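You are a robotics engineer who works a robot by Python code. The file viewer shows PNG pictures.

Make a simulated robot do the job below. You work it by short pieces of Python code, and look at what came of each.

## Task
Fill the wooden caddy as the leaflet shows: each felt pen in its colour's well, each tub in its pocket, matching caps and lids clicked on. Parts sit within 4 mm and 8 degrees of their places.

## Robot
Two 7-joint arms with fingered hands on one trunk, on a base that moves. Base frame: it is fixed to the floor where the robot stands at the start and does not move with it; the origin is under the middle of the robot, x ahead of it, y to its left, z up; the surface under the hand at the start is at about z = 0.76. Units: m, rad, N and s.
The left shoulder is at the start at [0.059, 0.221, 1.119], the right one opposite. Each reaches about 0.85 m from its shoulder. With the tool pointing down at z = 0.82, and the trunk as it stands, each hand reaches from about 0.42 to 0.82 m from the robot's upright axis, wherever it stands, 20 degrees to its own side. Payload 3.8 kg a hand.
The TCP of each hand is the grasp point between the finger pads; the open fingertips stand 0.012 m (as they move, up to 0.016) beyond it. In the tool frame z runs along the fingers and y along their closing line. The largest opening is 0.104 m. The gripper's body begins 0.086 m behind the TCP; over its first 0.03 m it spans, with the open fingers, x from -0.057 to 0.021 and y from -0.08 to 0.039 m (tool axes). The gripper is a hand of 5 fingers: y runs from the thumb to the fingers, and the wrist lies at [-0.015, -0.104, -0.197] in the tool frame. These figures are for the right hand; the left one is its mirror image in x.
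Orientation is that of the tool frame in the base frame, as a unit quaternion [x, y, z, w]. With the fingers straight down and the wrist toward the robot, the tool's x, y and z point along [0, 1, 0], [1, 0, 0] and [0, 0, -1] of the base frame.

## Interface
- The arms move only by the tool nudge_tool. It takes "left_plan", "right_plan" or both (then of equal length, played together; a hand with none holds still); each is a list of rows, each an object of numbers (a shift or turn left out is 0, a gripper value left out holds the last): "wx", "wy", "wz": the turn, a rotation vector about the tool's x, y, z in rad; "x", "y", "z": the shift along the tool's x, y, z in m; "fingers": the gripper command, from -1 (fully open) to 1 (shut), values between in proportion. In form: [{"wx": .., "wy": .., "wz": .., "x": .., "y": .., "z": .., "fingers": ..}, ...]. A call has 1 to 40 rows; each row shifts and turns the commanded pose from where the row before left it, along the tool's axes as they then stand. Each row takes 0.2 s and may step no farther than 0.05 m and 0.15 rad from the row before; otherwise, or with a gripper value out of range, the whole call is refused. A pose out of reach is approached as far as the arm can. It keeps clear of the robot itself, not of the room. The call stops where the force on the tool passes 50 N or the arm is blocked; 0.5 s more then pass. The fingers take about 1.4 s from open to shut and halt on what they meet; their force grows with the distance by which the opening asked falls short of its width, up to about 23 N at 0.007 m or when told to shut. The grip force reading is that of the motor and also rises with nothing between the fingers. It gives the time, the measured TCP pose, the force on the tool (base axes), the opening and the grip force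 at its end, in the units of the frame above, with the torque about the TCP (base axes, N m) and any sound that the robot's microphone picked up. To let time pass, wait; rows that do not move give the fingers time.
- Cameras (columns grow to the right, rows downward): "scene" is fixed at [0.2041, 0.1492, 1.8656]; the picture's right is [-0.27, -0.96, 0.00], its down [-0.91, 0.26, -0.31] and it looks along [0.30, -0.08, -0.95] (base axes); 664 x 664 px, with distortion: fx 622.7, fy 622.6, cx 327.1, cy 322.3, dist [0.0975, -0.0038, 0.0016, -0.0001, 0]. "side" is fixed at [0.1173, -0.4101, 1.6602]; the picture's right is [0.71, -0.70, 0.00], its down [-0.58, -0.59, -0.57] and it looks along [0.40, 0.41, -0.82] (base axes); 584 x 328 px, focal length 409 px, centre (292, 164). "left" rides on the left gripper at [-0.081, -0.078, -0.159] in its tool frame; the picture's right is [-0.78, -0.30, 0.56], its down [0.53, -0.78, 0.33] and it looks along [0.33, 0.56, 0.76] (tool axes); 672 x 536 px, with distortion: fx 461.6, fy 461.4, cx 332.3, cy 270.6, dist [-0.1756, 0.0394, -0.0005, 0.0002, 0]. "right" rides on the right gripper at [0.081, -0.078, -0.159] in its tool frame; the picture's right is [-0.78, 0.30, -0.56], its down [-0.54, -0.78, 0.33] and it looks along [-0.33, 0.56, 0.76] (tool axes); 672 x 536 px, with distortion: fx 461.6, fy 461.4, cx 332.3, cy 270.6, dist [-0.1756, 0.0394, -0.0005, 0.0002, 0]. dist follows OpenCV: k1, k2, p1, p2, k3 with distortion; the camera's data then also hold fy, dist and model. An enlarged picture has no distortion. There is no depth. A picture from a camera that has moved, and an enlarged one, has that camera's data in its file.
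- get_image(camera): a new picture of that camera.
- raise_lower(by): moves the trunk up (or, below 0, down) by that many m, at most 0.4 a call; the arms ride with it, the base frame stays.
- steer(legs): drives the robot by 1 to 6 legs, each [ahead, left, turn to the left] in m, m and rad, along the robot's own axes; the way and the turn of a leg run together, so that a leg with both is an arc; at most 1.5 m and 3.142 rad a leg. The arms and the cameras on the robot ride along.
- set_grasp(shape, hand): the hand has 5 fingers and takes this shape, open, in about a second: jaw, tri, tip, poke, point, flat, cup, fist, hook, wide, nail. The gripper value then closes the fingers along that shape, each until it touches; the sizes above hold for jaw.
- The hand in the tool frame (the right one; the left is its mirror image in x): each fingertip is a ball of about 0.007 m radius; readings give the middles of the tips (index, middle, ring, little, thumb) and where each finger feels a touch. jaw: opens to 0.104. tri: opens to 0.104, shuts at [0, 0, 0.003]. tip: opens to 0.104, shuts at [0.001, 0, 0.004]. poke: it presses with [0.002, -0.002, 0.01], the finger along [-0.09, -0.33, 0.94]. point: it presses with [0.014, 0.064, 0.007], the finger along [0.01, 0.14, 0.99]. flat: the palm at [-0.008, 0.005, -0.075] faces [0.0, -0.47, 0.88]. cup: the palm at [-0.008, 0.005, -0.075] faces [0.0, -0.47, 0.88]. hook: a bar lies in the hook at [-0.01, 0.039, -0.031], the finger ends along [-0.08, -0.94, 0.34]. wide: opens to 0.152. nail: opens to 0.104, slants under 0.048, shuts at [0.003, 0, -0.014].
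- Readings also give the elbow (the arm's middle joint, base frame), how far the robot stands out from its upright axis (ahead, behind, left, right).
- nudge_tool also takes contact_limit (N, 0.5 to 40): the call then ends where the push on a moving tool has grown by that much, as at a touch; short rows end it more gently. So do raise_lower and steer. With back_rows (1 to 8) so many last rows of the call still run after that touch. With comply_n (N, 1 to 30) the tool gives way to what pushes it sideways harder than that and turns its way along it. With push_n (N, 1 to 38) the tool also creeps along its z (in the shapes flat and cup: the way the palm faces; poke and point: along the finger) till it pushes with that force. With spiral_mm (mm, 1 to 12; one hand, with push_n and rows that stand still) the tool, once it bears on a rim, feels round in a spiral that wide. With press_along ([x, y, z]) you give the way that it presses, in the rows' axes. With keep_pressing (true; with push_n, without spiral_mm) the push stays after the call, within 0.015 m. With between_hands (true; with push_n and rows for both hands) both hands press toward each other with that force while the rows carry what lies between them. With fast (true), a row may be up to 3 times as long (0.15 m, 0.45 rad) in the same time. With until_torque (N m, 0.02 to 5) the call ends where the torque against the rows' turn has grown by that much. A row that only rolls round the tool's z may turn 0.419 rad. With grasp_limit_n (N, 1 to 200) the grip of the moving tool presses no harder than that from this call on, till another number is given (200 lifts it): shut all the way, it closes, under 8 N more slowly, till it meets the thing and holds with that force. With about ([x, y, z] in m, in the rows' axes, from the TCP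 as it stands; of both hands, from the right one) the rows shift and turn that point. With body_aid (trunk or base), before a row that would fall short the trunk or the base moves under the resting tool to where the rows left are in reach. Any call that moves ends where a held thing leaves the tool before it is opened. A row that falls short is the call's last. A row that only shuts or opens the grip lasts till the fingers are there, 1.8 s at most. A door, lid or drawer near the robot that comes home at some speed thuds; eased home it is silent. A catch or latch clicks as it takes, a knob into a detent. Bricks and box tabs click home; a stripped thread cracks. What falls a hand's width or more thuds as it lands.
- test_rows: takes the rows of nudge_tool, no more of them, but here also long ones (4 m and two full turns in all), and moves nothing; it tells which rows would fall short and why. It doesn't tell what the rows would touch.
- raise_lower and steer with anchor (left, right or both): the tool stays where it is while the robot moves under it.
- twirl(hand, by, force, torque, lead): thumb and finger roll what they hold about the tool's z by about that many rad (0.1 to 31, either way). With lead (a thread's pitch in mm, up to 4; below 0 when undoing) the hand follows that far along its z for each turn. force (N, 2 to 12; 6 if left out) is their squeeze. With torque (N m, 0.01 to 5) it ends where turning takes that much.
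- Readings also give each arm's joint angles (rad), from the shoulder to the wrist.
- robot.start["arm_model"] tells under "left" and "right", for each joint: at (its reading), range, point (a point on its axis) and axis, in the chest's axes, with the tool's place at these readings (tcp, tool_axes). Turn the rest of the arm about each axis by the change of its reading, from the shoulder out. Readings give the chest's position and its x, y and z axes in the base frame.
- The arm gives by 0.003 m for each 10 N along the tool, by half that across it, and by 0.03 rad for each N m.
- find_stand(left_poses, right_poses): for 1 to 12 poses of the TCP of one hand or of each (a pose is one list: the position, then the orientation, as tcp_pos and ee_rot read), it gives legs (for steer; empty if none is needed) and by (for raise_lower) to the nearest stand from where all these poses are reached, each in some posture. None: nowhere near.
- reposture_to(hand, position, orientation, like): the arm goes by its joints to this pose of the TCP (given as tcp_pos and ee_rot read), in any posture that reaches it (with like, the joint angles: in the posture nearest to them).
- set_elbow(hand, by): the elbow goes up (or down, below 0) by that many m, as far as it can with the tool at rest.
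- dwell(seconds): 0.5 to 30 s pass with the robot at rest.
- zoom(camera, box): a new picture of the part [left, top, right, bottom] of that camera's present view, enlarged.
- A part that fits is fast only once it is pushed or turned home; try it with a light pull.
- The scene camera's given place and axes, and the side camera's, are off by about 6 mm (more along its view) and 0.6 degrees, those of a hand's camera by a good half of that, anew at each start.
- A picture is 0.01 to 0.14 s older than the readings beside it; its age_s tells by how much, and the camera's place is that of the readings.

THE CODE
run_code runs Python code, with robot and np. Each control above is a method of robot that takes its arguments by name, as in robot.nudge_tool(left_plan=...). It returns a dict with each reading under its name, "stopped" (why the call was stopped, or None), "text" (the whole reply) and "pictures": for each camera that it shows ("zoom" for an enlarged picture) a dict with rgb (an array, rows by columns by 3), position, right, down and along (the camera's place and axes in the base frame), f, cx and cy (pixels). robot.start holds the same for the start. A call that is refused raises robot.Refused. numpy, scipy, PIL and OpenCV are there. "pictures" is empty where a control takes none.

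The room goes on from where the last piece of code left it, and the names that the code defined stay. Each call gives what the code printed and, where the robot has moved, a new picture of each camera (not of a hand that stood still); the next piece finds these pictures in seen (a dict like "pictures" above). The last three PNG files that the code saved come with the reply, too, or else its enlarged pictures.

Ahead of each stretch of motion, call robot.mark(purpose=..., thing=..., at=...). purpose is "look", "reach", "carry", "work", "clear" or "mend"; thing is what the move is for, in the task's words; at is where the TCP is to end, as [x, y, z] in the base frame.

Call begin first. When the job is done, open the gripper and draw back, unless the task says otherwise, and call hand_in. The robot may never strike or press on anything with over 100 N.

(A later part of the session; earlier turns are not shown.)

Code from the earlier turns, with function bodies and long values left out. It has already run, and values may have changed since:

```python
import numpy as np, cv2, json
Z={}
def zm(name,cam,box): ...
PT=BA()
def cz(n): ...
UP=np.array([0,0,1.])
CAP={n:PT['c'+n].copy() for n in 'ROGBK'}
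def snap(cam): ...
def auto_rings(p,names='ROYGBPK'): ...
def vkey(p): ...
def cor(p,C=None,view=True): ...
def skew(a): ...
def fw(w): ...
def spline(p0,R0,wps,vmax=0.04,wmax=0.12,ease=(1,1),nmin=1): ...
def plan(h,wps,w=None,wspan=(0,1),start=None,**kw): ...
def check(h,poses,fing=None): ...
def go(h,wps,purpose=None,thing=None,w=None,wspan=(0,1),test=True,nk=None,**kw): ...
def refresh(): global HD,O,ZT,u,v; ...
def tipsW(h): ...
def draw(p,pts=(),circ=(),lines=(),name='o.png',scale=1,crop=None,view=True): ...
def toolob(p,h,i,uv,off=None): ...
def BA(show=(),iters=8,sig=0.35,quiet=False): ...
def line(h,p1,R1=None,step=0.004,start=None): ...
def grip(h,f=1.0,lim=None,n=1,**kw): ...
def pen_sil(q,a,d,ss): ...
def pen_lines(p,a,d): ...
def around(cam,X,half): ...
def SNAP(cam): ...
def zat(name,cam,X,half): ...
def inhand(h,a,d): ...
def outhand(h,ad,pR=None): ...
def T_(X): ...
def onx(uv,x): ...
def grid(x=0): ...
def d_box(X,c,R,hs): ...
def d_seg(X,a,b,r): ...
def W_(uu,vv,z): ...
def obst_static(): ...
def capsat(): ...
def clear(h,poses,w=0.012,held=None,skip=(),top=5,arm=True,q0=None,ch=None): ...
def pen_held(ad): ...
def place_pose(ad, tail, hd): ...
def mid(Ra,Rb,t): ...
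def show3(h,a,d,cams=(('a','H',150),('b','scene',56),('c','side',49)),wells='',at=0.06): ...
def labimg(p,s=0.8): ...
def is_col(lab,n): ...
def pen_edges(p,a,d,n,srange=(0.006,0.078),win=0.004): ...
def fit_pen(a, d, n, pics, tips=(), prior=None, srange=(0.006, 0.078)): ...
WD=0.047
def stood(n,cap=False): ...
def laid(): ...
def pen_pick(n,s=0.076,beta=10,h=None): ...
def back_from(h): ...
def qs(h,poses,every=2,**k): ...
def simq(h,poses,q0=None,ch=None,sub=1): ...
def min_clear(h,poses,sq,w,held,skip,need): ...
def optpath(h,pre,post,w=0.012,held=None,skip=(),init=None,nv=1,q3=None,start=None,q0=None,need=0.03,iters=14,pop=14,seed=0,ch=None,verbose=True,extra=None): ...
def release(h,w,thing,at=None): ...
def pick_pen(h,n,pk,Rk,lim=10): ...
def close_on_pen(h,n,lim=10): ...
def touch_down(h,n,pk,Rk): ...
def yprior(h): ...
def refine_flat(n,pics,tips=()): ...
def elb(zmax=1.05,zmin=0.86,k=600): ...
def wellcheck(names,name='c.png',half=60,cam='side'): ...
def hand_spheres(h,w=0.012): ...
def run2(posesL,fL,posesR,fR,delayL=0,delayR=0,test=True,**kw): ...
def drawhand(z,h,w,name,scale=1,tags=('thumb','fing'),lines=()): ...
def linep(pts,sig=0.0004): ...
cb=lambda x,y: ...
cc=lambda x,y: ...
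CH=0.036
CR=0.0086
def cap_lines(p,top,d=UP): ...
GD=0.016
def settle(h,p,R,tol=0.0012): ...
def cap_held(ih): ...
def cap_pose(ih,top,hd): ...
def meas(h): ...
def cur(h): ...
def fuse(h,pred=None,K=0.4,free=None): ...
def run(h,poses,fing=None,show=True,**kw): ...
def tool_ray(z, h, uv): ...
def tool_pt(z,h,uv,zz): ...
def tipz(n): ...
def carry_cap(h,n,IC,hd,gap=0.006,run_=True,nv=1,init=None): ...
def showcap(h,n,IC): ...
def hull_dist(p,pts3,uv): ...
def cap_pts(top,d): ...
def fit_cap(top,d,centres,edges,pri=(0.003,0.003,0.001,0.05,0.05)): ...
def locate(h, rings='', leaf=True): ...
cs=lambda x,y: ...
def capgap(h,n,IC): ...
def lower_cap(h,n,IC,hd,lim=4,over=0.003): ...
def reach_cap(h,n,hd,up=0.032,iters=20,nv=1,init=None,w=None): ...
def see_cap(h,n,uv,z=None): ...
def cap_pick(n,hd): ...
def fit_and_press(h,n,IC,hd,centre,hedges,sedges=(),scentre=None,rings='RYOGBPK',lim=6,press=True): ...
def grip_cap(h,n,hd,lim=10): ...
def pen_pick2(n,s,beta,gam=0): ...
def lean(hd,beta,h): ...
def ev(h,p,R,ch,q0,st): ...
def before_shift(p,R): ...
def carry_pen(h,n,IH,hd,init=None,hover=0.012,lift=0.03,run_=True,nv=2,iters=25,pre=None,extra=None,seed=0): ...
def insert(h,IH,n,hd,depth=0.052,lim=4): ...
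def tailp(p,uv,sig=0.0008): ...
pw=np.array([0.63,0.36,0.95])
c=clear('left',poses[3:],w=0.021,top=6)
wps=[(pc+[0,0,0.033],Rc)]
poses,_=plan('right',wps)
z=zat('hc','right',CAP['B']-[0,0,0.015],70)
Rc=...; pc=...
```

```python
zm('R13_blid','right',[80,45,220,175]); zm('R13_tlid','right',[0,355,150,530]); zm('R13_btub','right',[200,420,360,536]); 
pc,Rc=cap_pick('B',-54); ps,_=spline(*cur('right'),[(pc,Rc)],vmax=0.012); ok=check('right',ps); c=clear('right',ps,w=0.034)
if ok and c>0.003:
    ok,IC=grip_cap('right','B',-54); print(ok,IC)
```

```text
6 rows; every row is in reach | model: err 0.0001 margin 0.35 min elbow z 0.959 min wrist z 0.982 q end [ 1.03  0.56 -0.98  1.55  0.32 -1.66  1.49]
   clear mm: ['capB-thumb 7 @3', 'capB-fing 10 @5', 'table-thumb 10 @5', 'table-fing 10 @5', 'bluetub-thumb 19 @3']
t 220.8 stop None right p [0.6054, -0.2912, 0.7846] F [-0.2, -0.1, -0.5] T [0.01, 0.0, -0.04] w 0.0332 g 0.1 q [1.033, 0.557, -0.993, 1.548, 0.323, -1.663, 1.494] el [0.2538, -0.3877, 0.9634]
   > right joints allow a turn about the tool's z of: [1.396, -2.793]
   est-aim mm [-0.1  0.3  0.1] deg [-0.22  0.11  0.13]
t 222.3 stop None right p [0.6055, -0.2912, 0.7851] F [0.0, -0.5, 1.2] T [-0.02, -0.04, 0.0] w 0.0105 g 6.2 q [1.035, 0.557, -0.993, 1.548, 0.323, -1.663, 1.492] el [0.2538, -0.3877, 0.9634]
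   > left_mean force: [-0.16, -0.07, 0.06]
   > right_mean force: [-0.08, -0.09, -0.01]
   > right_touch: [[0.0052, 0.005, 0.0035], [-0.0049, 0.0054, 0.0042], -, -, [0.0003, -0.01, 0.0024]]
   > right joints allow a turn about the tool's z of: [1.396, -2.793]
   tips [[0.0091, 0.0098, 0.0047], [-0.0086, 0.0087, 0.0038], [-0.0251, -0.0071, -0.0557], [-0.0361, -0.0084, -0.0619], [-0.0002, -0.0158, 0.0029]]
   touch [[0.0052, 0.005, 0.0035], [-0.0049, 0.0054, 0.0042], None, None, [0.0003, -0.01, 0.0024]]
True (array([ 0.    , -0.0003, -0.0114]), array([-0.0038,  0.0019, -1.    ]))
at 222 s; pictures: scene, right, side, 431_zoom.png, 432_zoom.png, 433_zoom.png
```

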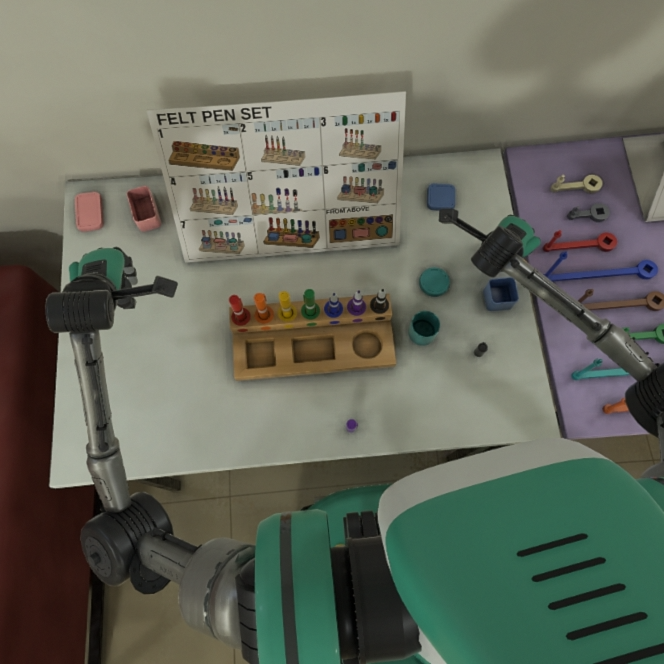

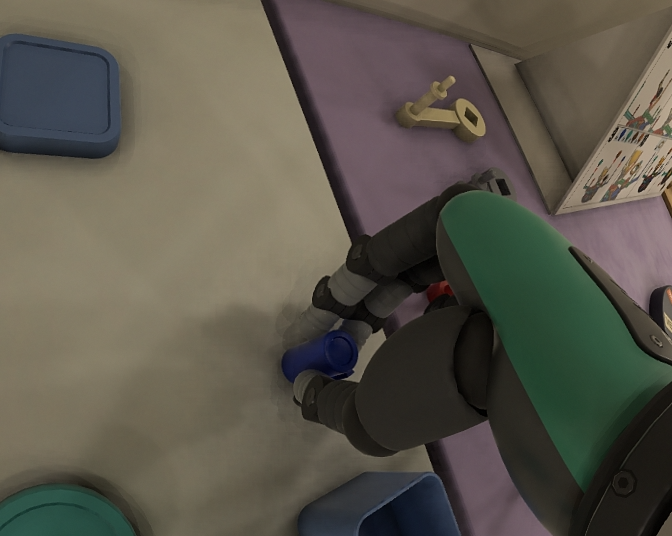

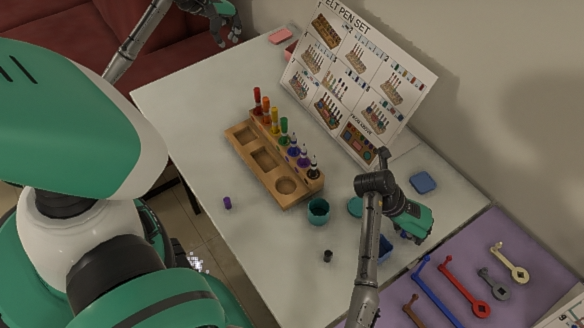

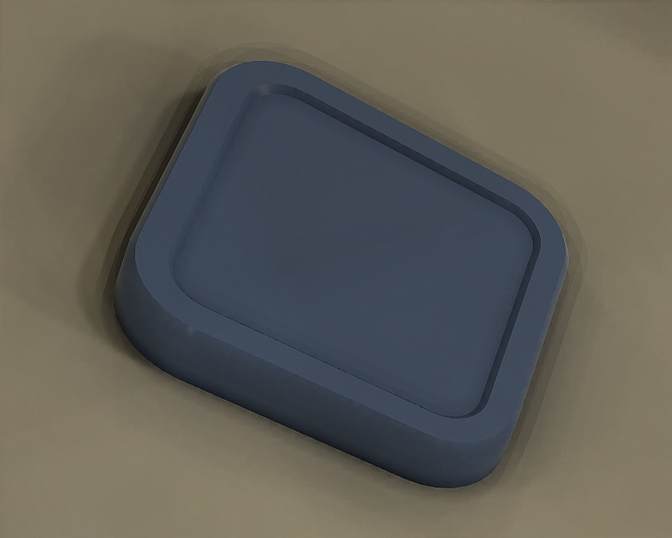

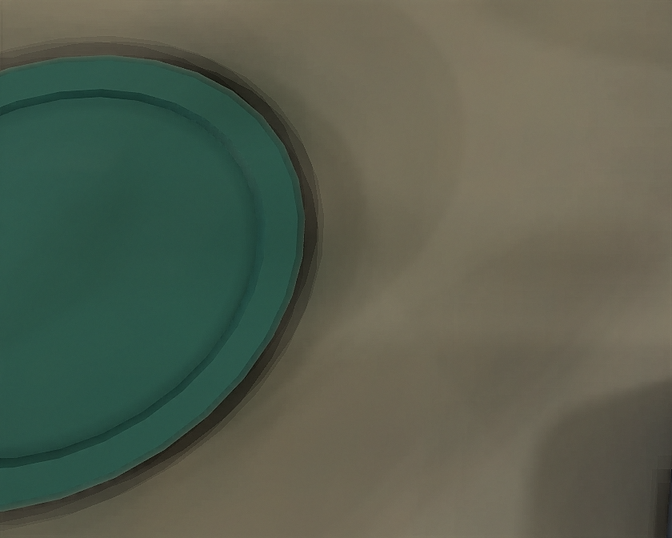

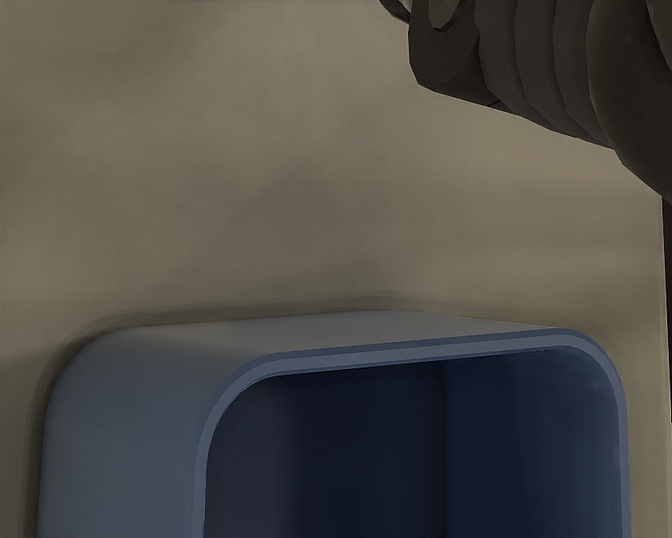

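```python
zm('R14_blid','right',[0,25,150,165])
carry_cap('right','B',IC,25)
```

```text
cost 23.8 via [[0.621, -0.144, 0.91]]
17 rows; every row is in reach | model: err 0.0000 margin 0.24 min elbow z 0.964 min wrist z 0.994 q end [ 1.24  0.19 -1.14  1.69  0.68 -1.41  0.67]
   clear mm: ['penB-HELD 3 @12', 'penG-fing 18 @12', 'penB-thumb 19 @12', 'penB-fing 20 @12', 'penP-HELD 23 @9']
     0 [ 1.05  0.56 -0.98  1.57  0.34 -1.69  1.48] el [ 0.25 -0.39  0.96] e 0.0000
     5 [ 1.2   0.52 -0.97  1.69  0.48 -1.69  1.17] el [ 0.28 -0.38  0.99] e 0.0000
     10 [ 1.28  0.35 -1.02  1.7   0.64 -1.56  0.84] el [ 0.31 -0.34  1.01] e 0.0000
     15 [ 1.3   0.17 -1.09  1.69  0.72 -1.48  0.66] el [ 0.33 -0.29  1.  ] e 0.0000
t 226.0 stop None right p [0.5609, 0.0407, 0.9245] F [0.0, -0.4, -0.9] T [-0.01, 0.02, -0.01] w 0.0094 g 7.7 q [1.292, 0.173, -1.096, 1.7, 0.716, -1.48, 0.668] el [0.3285, -0.2898, 1.0024]
   > right_touch: [[0.0057, 0.0067, 0.0035], [-0.0048, 0.0053, 0.0043], -, -, [0.0012, -0.0095, 0.0031]]
   > right joints allow a turn about the tool's z of: [1.92, -1.92]
   est-aim mm [-1.7  0.2 -1.2] deg [-0.11 -0.03 -0.07]
at 226 s; pictures: scene, right, side, a.png, c.png
```

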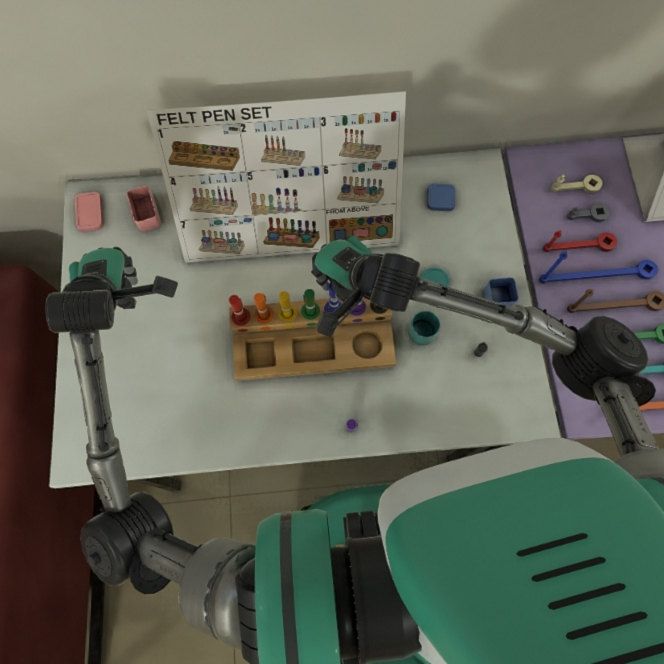

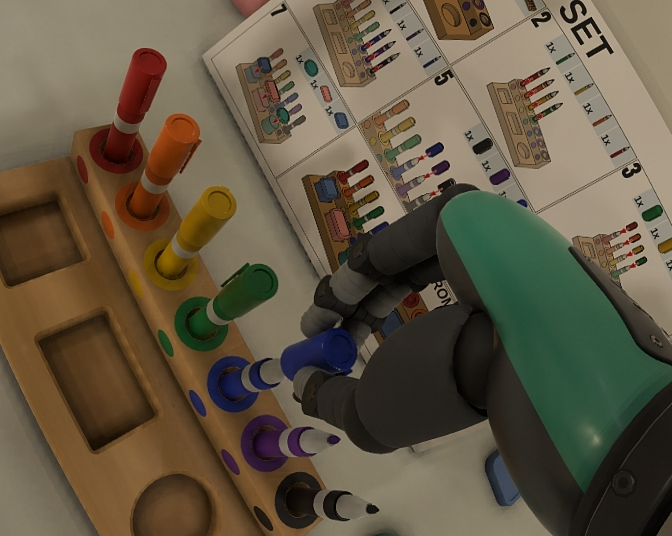

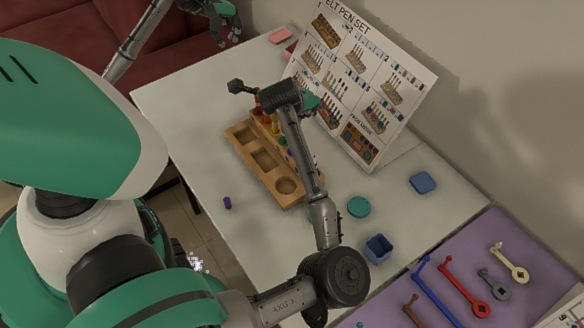

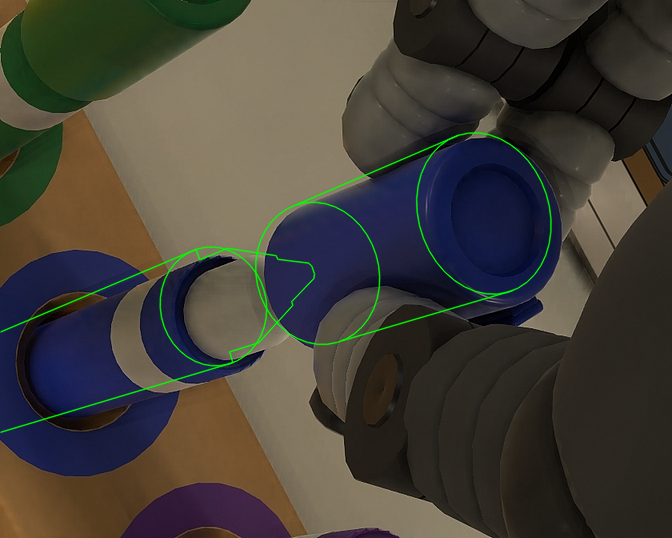

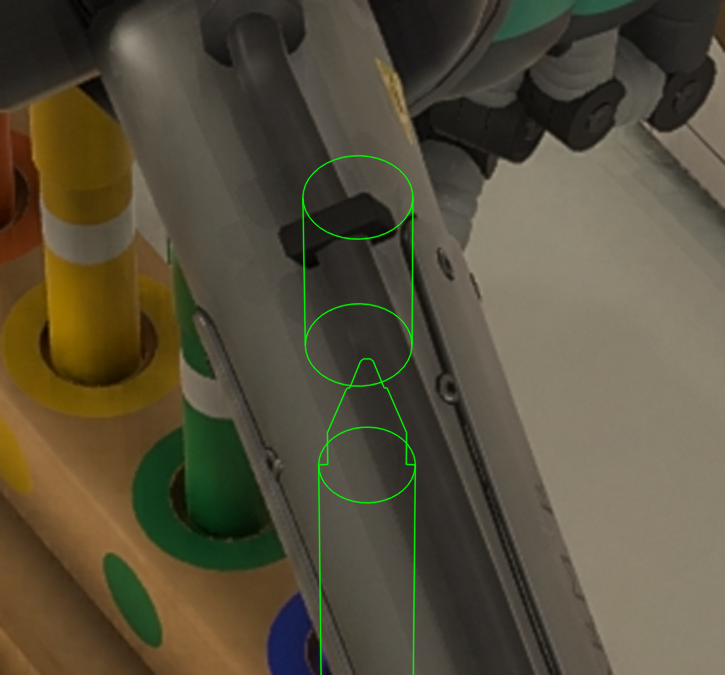

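```python
zm('R15_re','right',[20,295,190,465]); zm('R15_sq','right',[0,180,130,300]); zm('R15_ro','right',[110,440,240,536])
locate('right','RYOGBPK'); t,d=outhand('right',IC)
t,d=fit_cap(t,d,[(Z['hc'],np.array((493,221)))],[(Z['hc'],[(265,262),(272,235),(300,206),(370,177),(272,305),(285,328)])],pri=(0.003,0.003,0.0008,0.04,0.04))
print(((t-d*CH-tipz('B'))*1000).round(1),d)
b=PT['wB']-[0,0,WD]
z=zat('sc','scene',t-[0,0,0.035],56); draw(z,lines=cap_lines(z,t,d)+pen_lines(z,b,UP),name='c.png',scale=2.5,crop=[190,190,480,470])
z=Z['hc']; draw(z,lines=cap_lines(z,t,d)+pen_lines(z,b,UP),name='b.png')
```

```text
left [ 2.4 -1.4 -6.5] [ 0.09 -0.17  0.22] +- [0.4 0.4 0.5]
right [ 1.9 -0.9 -2.8] [-0.36 -0.47  0.22] +- [0.4 0.5 0.5]
n 436 median mm 0.08 bad [('tG', 'side', 1.7), ('lB', 'right', 1.7), ('tP', 'scene', 1.3), ('tY', 'left', 1.4), ('lT', 'right', 1.9), ('L32', 'right', 1.9)] tool []
view corr max mm 0.9
table z 0.7605 well top 0.8175 HD -9.47
   located with 12 leaf pts ['R', 'Y', 'O', 'G', 'B', 'P', 'K'] rings; TCP-reading mm [-0.3  0.7 -1.1]
   cap fit res [-0.1 -0.4 -0.5 -0.3  0.3  0.9 -0.2  0.8]
[-1.7  0.4  3.5] [-0.0166 -0.0106  0.9998]
at 226 s; pictures: c.png, b.png
```

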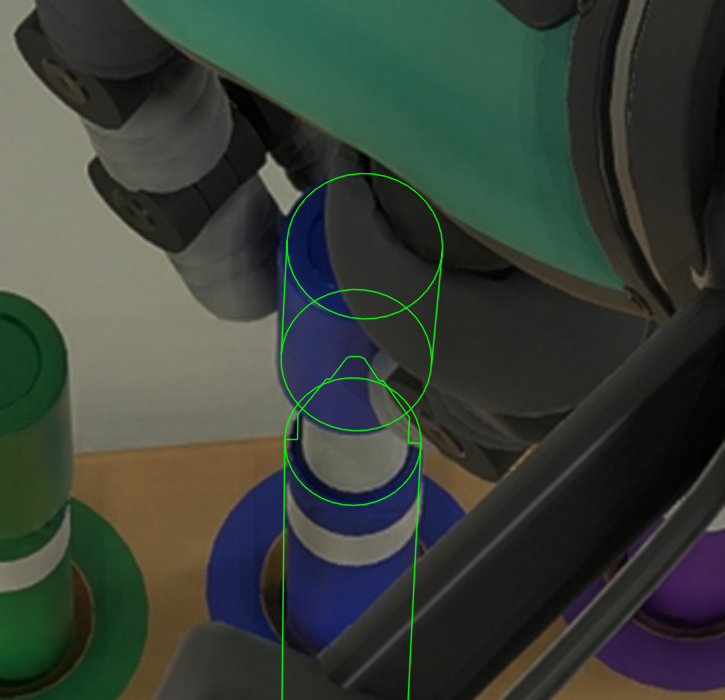

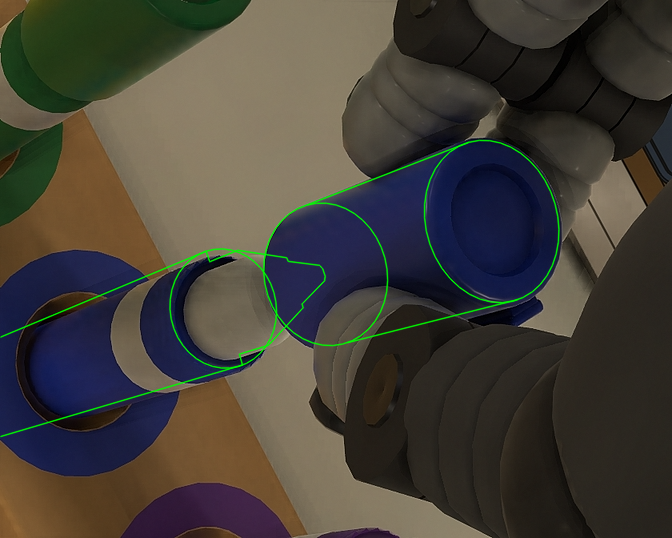

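```python
IC=inhand('right',t,d); r=lower_cap('right','B',IC,25,lim=6,over=0.005); showcap('right','B',IC); print(r['text'][-400:])
```

```text
t 229.1 stop None right p [0.5656, 0.0415, 0.8916] F [0.1, -0.4, 3.6] T [0.02, -0.01, 0.03] w 0.0094 g 9.8 q [1.248, 0.171, -1.129, 1.66, 0.684, -1.429, 0.654] el [0.3227, -0.2846, 0.9897]
   > right_touch: [[0.0049, 0.0064, 0.004], [-0.0064, 0.0045, 0.0052], -, -, [-0.0003, -0.0098, 0.0022]]
   > right joints allow a turn about the tool's z of: [1.745, -1.92]
   > heard: snap
   est-aim mm [2.8 0.2 4.2] deg [-0.07 -0.09  0.06]
   cap bottom rel. shoulder mm [ 2.9  0.2 -0.8]
.684, -1.429, 0.654]
right_elbow: [0.3227, -0.2846, 0.9897]
right joints allow a turn about the tool's z of: [1.745, -1.92]
trunk travel left (down, up): [-0.199, 0.257]
robot x, y, heading: [0.0439, 0.0045, -0.146]
stands out: [0.579, 0.366, 0.509, 0.31]
chest position: [0.062, 0.002, 1.1247]
chest axes: [[0.9733, -0.1514, -0.1728], [0.1537, 0.9881, -0.0001], [0.1707, -0.0265, 0.985]]
heard: snap
at 229 s; pictures: scene, right, side, a.png, c.png
```

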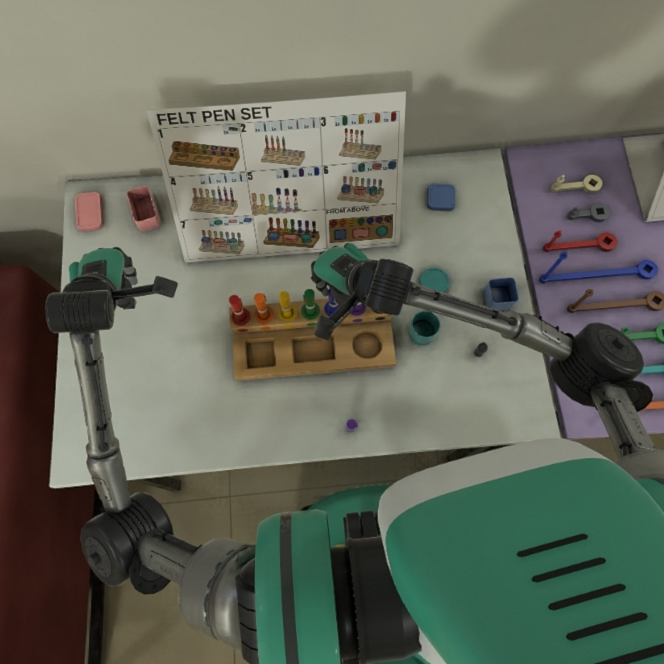

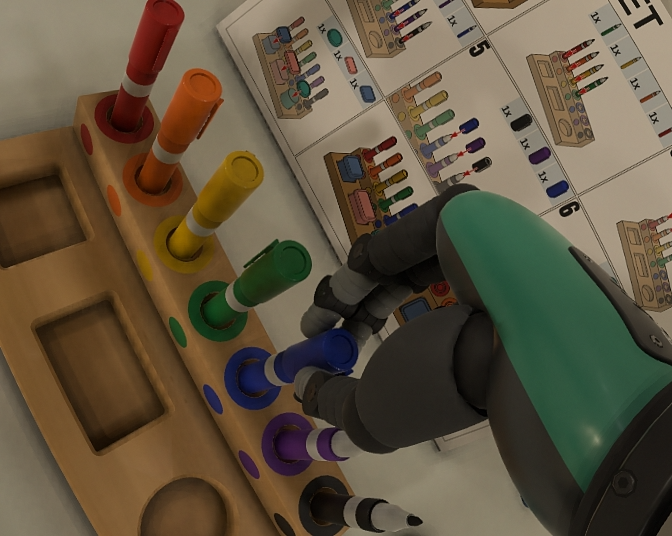

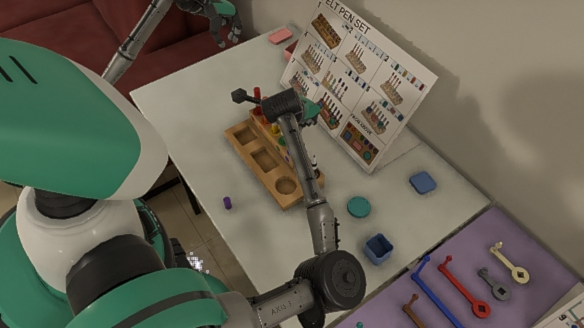

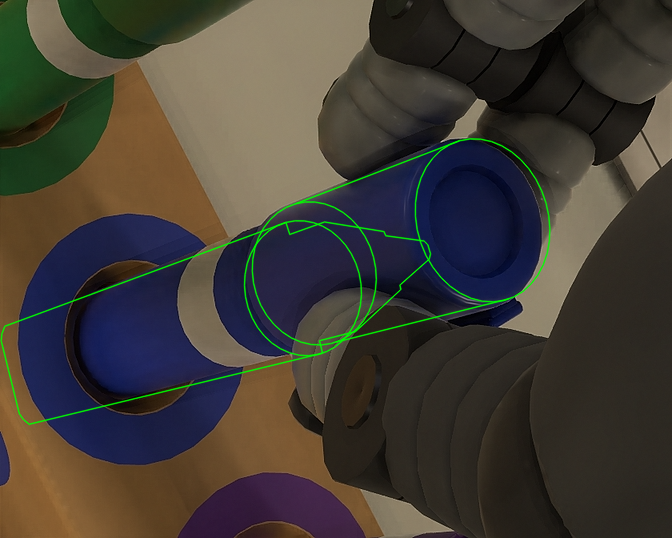

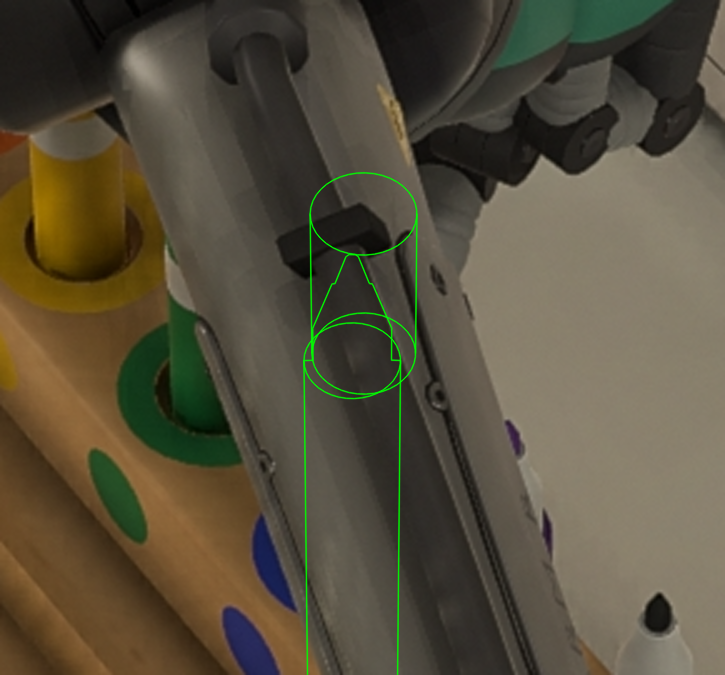

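```python
zm('R16_re','right',[15,280,185,465]); zm('R16_ro','right',[120,450,240,536])
z=zat('sp','scene',CAP['P']-[0,0,0.015],56); draw(z,lines=cap_lines(z,CAP['P']),name='a.png',scale=3,crop=[232,232,432,432])
z=zat('dp','side',CAP['P']-[0,0,0.015],49); draw(z,lines=cap_lines(z,CAP['P']),name='b.png',scale=3,crop=[192,64,392,264])
for hd in (10,30,50,70):
    pc,Rc=cap_pick('P',hd); p0,R0=cur('right')
    ps,_=plan('right',[(p0+[0,0,0.04],R0),(pc+[0.05,0,0.13],mid(R0,Rc,0.7)),(pc+[0,0,0.05],Rc),(pc,Rc)]); print(hd); check('right',ps)
```

```text
10
11 rows; every row is in reach | model: err 0.0000 margin 0.10 min elbow z 0.924 min wrist z 0.982 q end [ 1.01  0.23 -1.58  2.17  0.22 -1.73  1.39]
30
11 rows; every row is in reach | model: err 0.0000 margin 0.22 min elbow z 0.924 min wrist z 0.982 q end [ 0.99  0.35 -1.51  2.22  0.3  -1.48  1.04]
50
11 rows; every row is in reach | model: err 0.0000 margin 0.23 min elbow z 0.924 min wrist z 0.982 q end [ 0.95  0.43 -1.42  2.21  0.5  -1.27  0.62]
70
12 rows; every row is in reach | model: err 0.0000 margin 0.30 min elbow z 0.925 min wrist z 0.982 q end [ 0.95  0.45 -1.34  2.14  0.79 -1.16  0.15]
at 229 s; pictures: scene, side, a.png, b.png
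```

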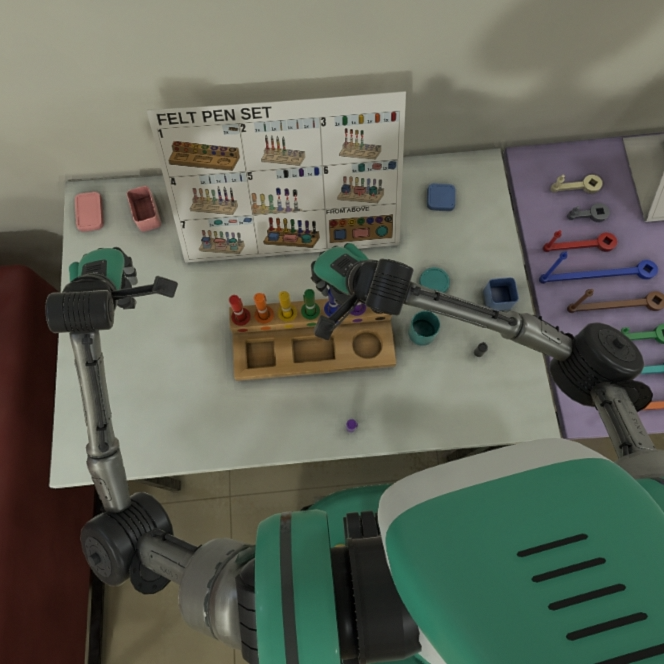

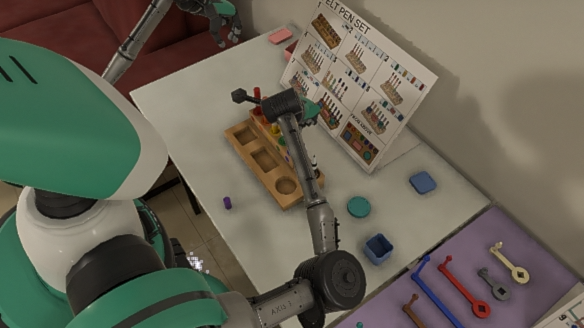

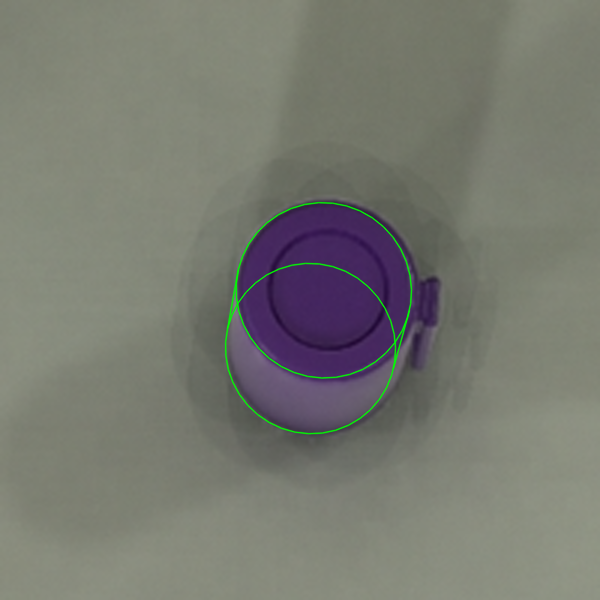

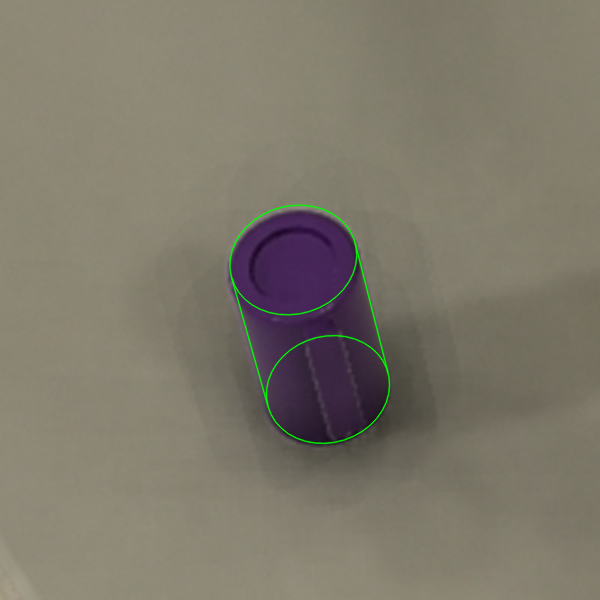

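```python
release('right',0.032,'blue cap'); stood('B',True)
wps=reach_cap('right','P',15)
```

```text
opened 0.0317 None None
   cost 12.2 via [[0.516, 0.051, 0.954]]
12 rows; every row is in reach | model: err 0.0000 margin 0.16 min elbow z 0.925 min wrist z 0.982 q end [ 1.02  0.26 -1.57  2.19  0.23 -1.67  1.31]
   clear mm: ['capP-thumb 14 @9', 'capP-fing 17 @9', 'penB-thumb 18 @0', 'penG-fing 19 @0', 'penB-fing 20 @0']
     0 [ 1.27  0.16 -1.11  1.66  0.7  -1.45  0.65] el [ 0.33 -0.28  1.  ] e 0.0000
     5 [ 1.21  0.18 -1.19  2.12  0.6  -1.78  1.04] el [ 0.32 -0.29  0.98] e 0.0000
     10 [ 1.05  0.24 -1.51  2.23  0.29 -1.75  1.29] el [ 0.28 -0.3   0.93] e 0.0000
t 233.4 stop None right p [0.356, 0.0606, 0.8157] F [1.1, 0.9, -0.2] T [-0.01, 0.03, -0.02] w 0.0317 g 0.1 q [1.164, 0.246, -1.59, 2.236, 0.368, -1.71, 1.396] el [0.2997, -0.3058, 0.9588]
   > right joints allow a turn about the tool's z of: [1.396, -4.363]
   est-aim mm [-0.1 -1.7 -1.3] deg [-0.29 -0.1   0.2 ]
at 233 s; pictures: scene, right, side, a.png
```

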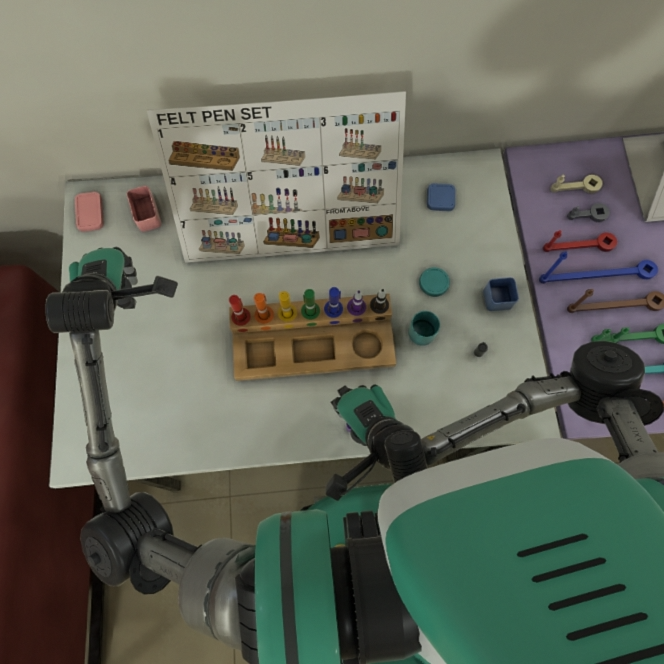

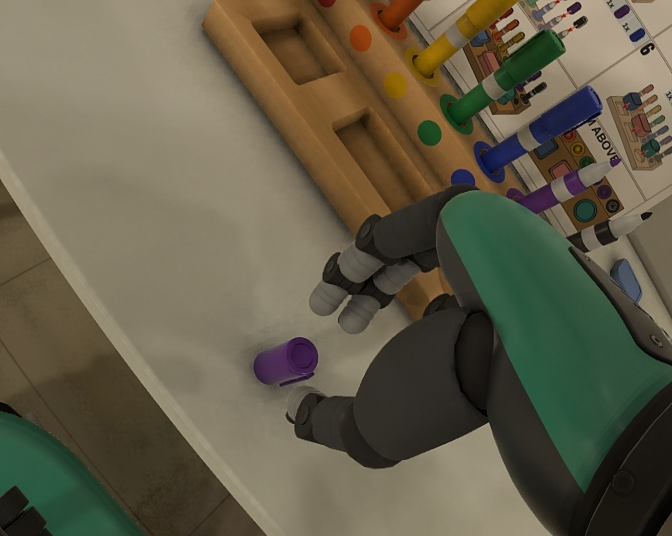

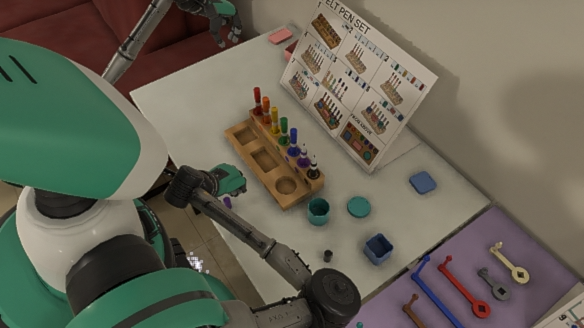

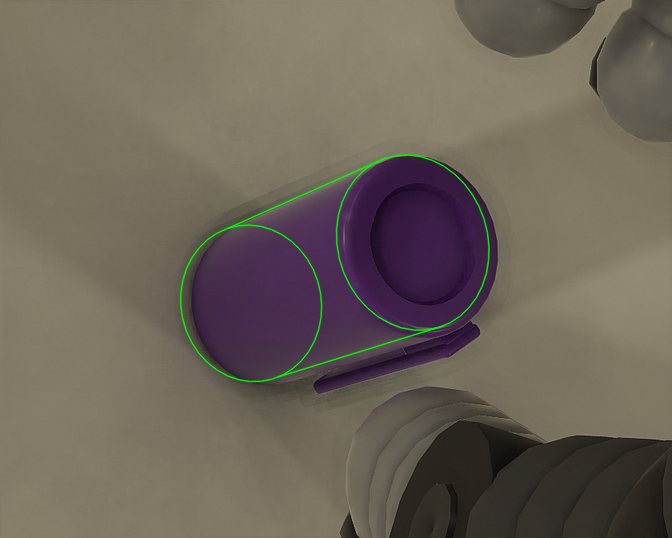

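```python
zm('R17_cad','right',[195,0,455,210])
see_cap('right','P',(423,244))
ok,IC=grip_cap('right','P',15); print(ok,IC)
if ok: carry_cap('right','P',IC,25)
```

```text
cap seen off by mm [ 0.8 -0.4  0. ]
t 235.1 stop None right p [0.3552, 0.0645, 0.7836] F [-0.3, 0.0, -0.2] T [0.01, -0.01, 0.0] w 0.0317 g 0.0 q [1.138, 0.251, -1.655, 2.182, 0.307, -1.639, 1.429] el [0.2958, -0.3048, 0.9514]
   > right joints allow a turn about the tool's z of: [0.524, -4.363]
   est-aim mm [-0.7  0.8 -0.4] deg [ 0.12  0.06 -0.07]
t 236.4 stop None right p [0.3552, 0.0647, 0.7839] F [0.9, 0.2, 0.1] T [0.03, 0.0, -0.01] w 0.009 g 6.2 q [1.138, 0.25, -1.655, 2.182, 0.307, -1.639, 1.429] el [0.2958, -0.3048, 0.9514]
   > left_mean force: [-0.17, -0.09, 0.06]
   > right_mean force: [-0.02, 0.17, 0.31]
   > right_touch: [[0.0045, 0.0059, 0.004], [-0.0065, 0.009, 0.004], -, -, [-0.0006, -0.0083, 0.0028]]
   > right joints allow a turn about the tool's z of: [0.524, -4.363]
   tips [[0.0084, 0.0088, 0.0042], [-0.0096, 0.0142, 0.0036], [-0.0252, -0.0071, -0.0561], [-0.0359, -0.0077, -0.062], [0.0005, -0.0139, 0.0024]]
   touch [[0.0045, 0.0059, 0.004], [-0.0065, 0.009, 0.004], None, None, [-0.0006, -0.0083, 0.0028]]
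True (array([ 0.    , -0.0003, -0.0119]), array([ 0.0022, -0.0004, -1.    ]))
   cost 10.9 via [[0.384, 0.058, 0.864]]
11 rows; every row is in reach | model: err 0.0000 margin 0.28 min elbow z 0.955 min wrist z 0.994 q end [ 1.35  0.37 -1.24  1.79  0.82 -1.32  0.73]
   clear mm: ['penP-HELD 3 @6', 'penB-fing 18 @6', 'penP-thumb 19 @6', 'penP-fing 20 @6', 'penB-HELD 25 @6']
     0 [ 1.15  0.25 -1.63  2.2   0.34 -1.66  1.42] el [ 0.3  -0.3   0.95] e 0.0000
     5 [ 1.35  0.34 -1.27  2.05  0.75 -1.53  0.99] el [ 0.32 -0.34  1.02] e 0.0000
     9 [ 1.4   0.35 -1.2   1.79  0.87 -1.38  0.72] el [ 0.32 -0.34  1.03] e 0.0000
t 238.9 stop None right p [0.5557, -0.001, 0.9263] F [0.5, -0.6, -0.7] T [0.02, 0.02, 0.01] w 0.0104 g 6.8 q [1.403, 0.358, -1.201, 1.801, 0.871, -1.386, 0.73] el [0.3232, -0.3391, 1.0328]
   > right_touch: [[0.0038, 0.0073, 0.0033], [-0.0055, 0.0098, 0.0039], -, -, [0.0004, -0.0071, 0.0026]]
   > right joints allow a turn about the tool's z of: [2.269, -2.269]
   est-aim mm [-0.3  0.   0.6] deg [ 0.04 -0.03 -0.2 ]
at 239 s; pictures: scene, right, side, a.png, c.png
```

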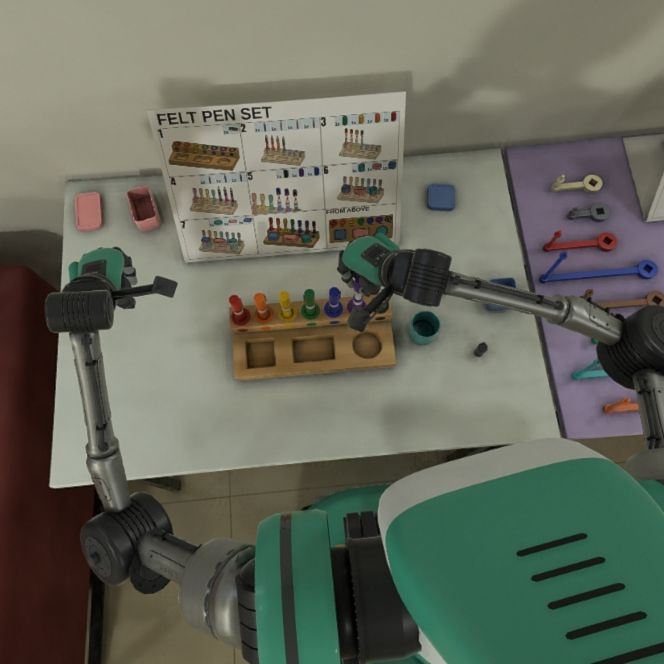

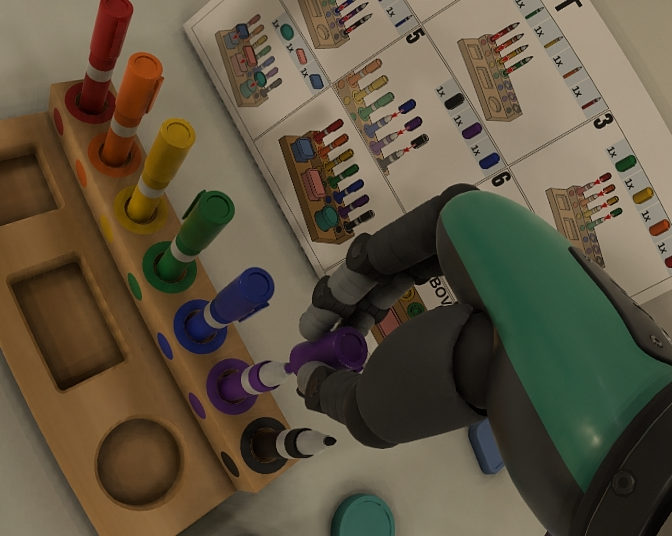

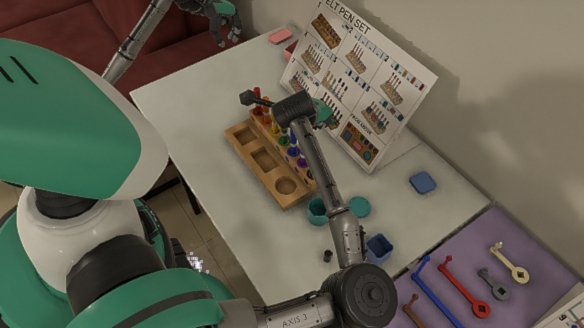

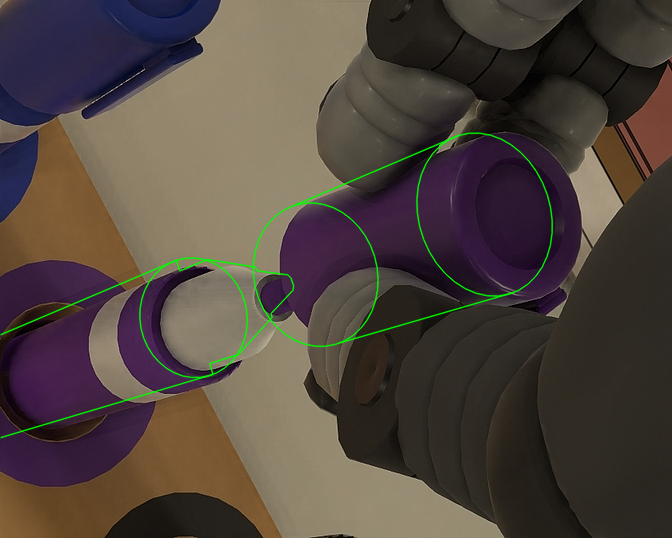

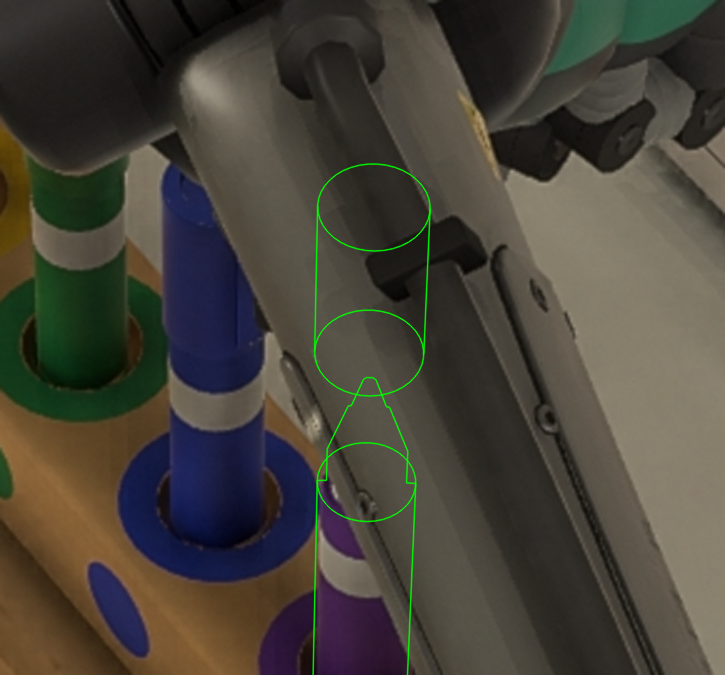

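```python
zm('R18_ro','right',[80,405,205,520]); zm('R18_re','right',[0,240,150,400]); zm('R18_tlid','right',[310,480,420,536])
locate('right','YOGBPK'); t,d=outhand('right',IC)
t,d=fit_cap(t,d,[(Z['hc'],np.array((517,214)))],[(Z['hc'],[(280,262),(287,232),(305,210),(288,295),(297,313),(581,225),(545,145)])],pri=(0.003,0.003,0.0008,0.04,0.04))
print(((t-d*CH-tipz('P'))*1000).round(1),d,inhand('right',t,d))
b=PT['wP']-[0,0,WD]
z=zat('sc','scene',t-[0,0,0.035],56); draw(z,lines=cap_lines(z,t,d)+pen_lines(z,b,UP),name='c.png',scale=2.5,crop=[190,190,480,470])
z=Z['hc']; draw(z,lines=cap_lines(z,t,d)+pen_lines(z,b,UP),name='b.png')
```

```text
left [ 2.4 -1.4 -6.4] [ 0.09 -0.18  0.22] +- [0.4 0.4 0.5]
right [ 1.9 -0.9 -2.8] [-0.35 -0.48  0.21] +- [0.4 0.4 0.5]
n 453 median mm 0.08 bad [('tG', 'side', 1.7), ('lB', 'right', 1.7), ('tP', 'scene', 1.3), ('tY', 'left', 1.4), ('lT', 'right', 1.9), ('L32', 'right', 1.9)] tool []
view corr max mm 1.0
table z 0.7605 well top 0.8174 HD -9.47
   located with 11 leaf pts ['Y', 'O', 'G', 'B', 'P', 'K'] rings; TCP-reading mm [-0.3  0.5  0.3]
   cap fit res [ 1.1 -1.   0.5  0.2 -0.3 -0.1  0.2  1.   1.5]
[ 2.3 -1.1  7.7] [ 0.0058 -0.0199  0.9998] (array([-0.0035,  0.0017, -0.0126]), array([-0.0173, -0.0023, -0.9998]))
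at 239 s; pictures: c.png, b.png
```

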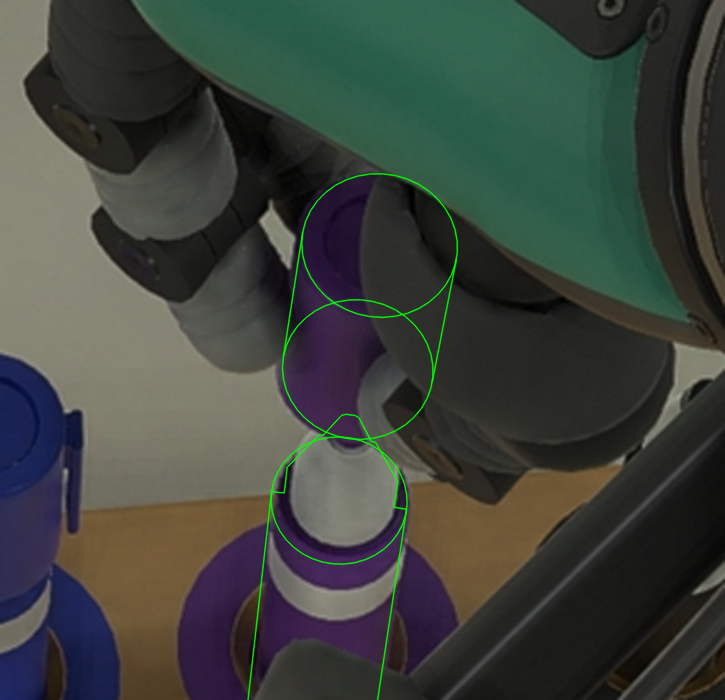

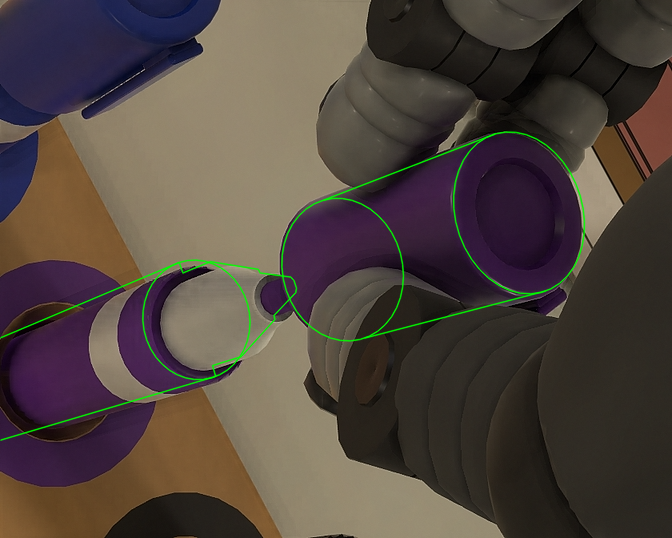

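```python
IC=inhand('right',t+[0,0.0003,0],d); r=lower_cap('right','P',IC,25,lim=6,over=0.005); showcap('right','P',IC)
```

```text
t 242.4 stop stopped in row 14 (right hand): the force on the tool changed by as much as was asked; the commanded pose now lies on the row's line, as far along as the tool got right p [0.5534, -0.0005, 0.8888] F [-0.2, 0.1, 2.8] T [-0.01, -0.04, 0.01] w 0.0083 g 9.8 q [1.346, 0.368, -1.244, 1.806, 0.801, -1.339, 0.731] el [0.315, -0.3415, 1.0161]
   > right_touch: [[0.0045, 0.0072, 0.0038], [-0.0074, 0.0097, 0.0043], -, -, [-0.0002, -0.0069, 0.0033]]
   > right joints allow a turn about the tool's z of: [2.269, -2.269]
   > heard: snap
   > stopped in row 14 (right hand): the force on the tool changed by as much as was asked; the commanded pose now lies on the row's line, as far along as the tool got
   est-aim mm [ 0.2 -0.6  2.5] deg [0.18 0.   0.08]
   cap bottom rel. shoulder mm [ 0.2 -0.6 -2.5]
at 242 s; pictures: scene, right, side, a.png, c.png
```

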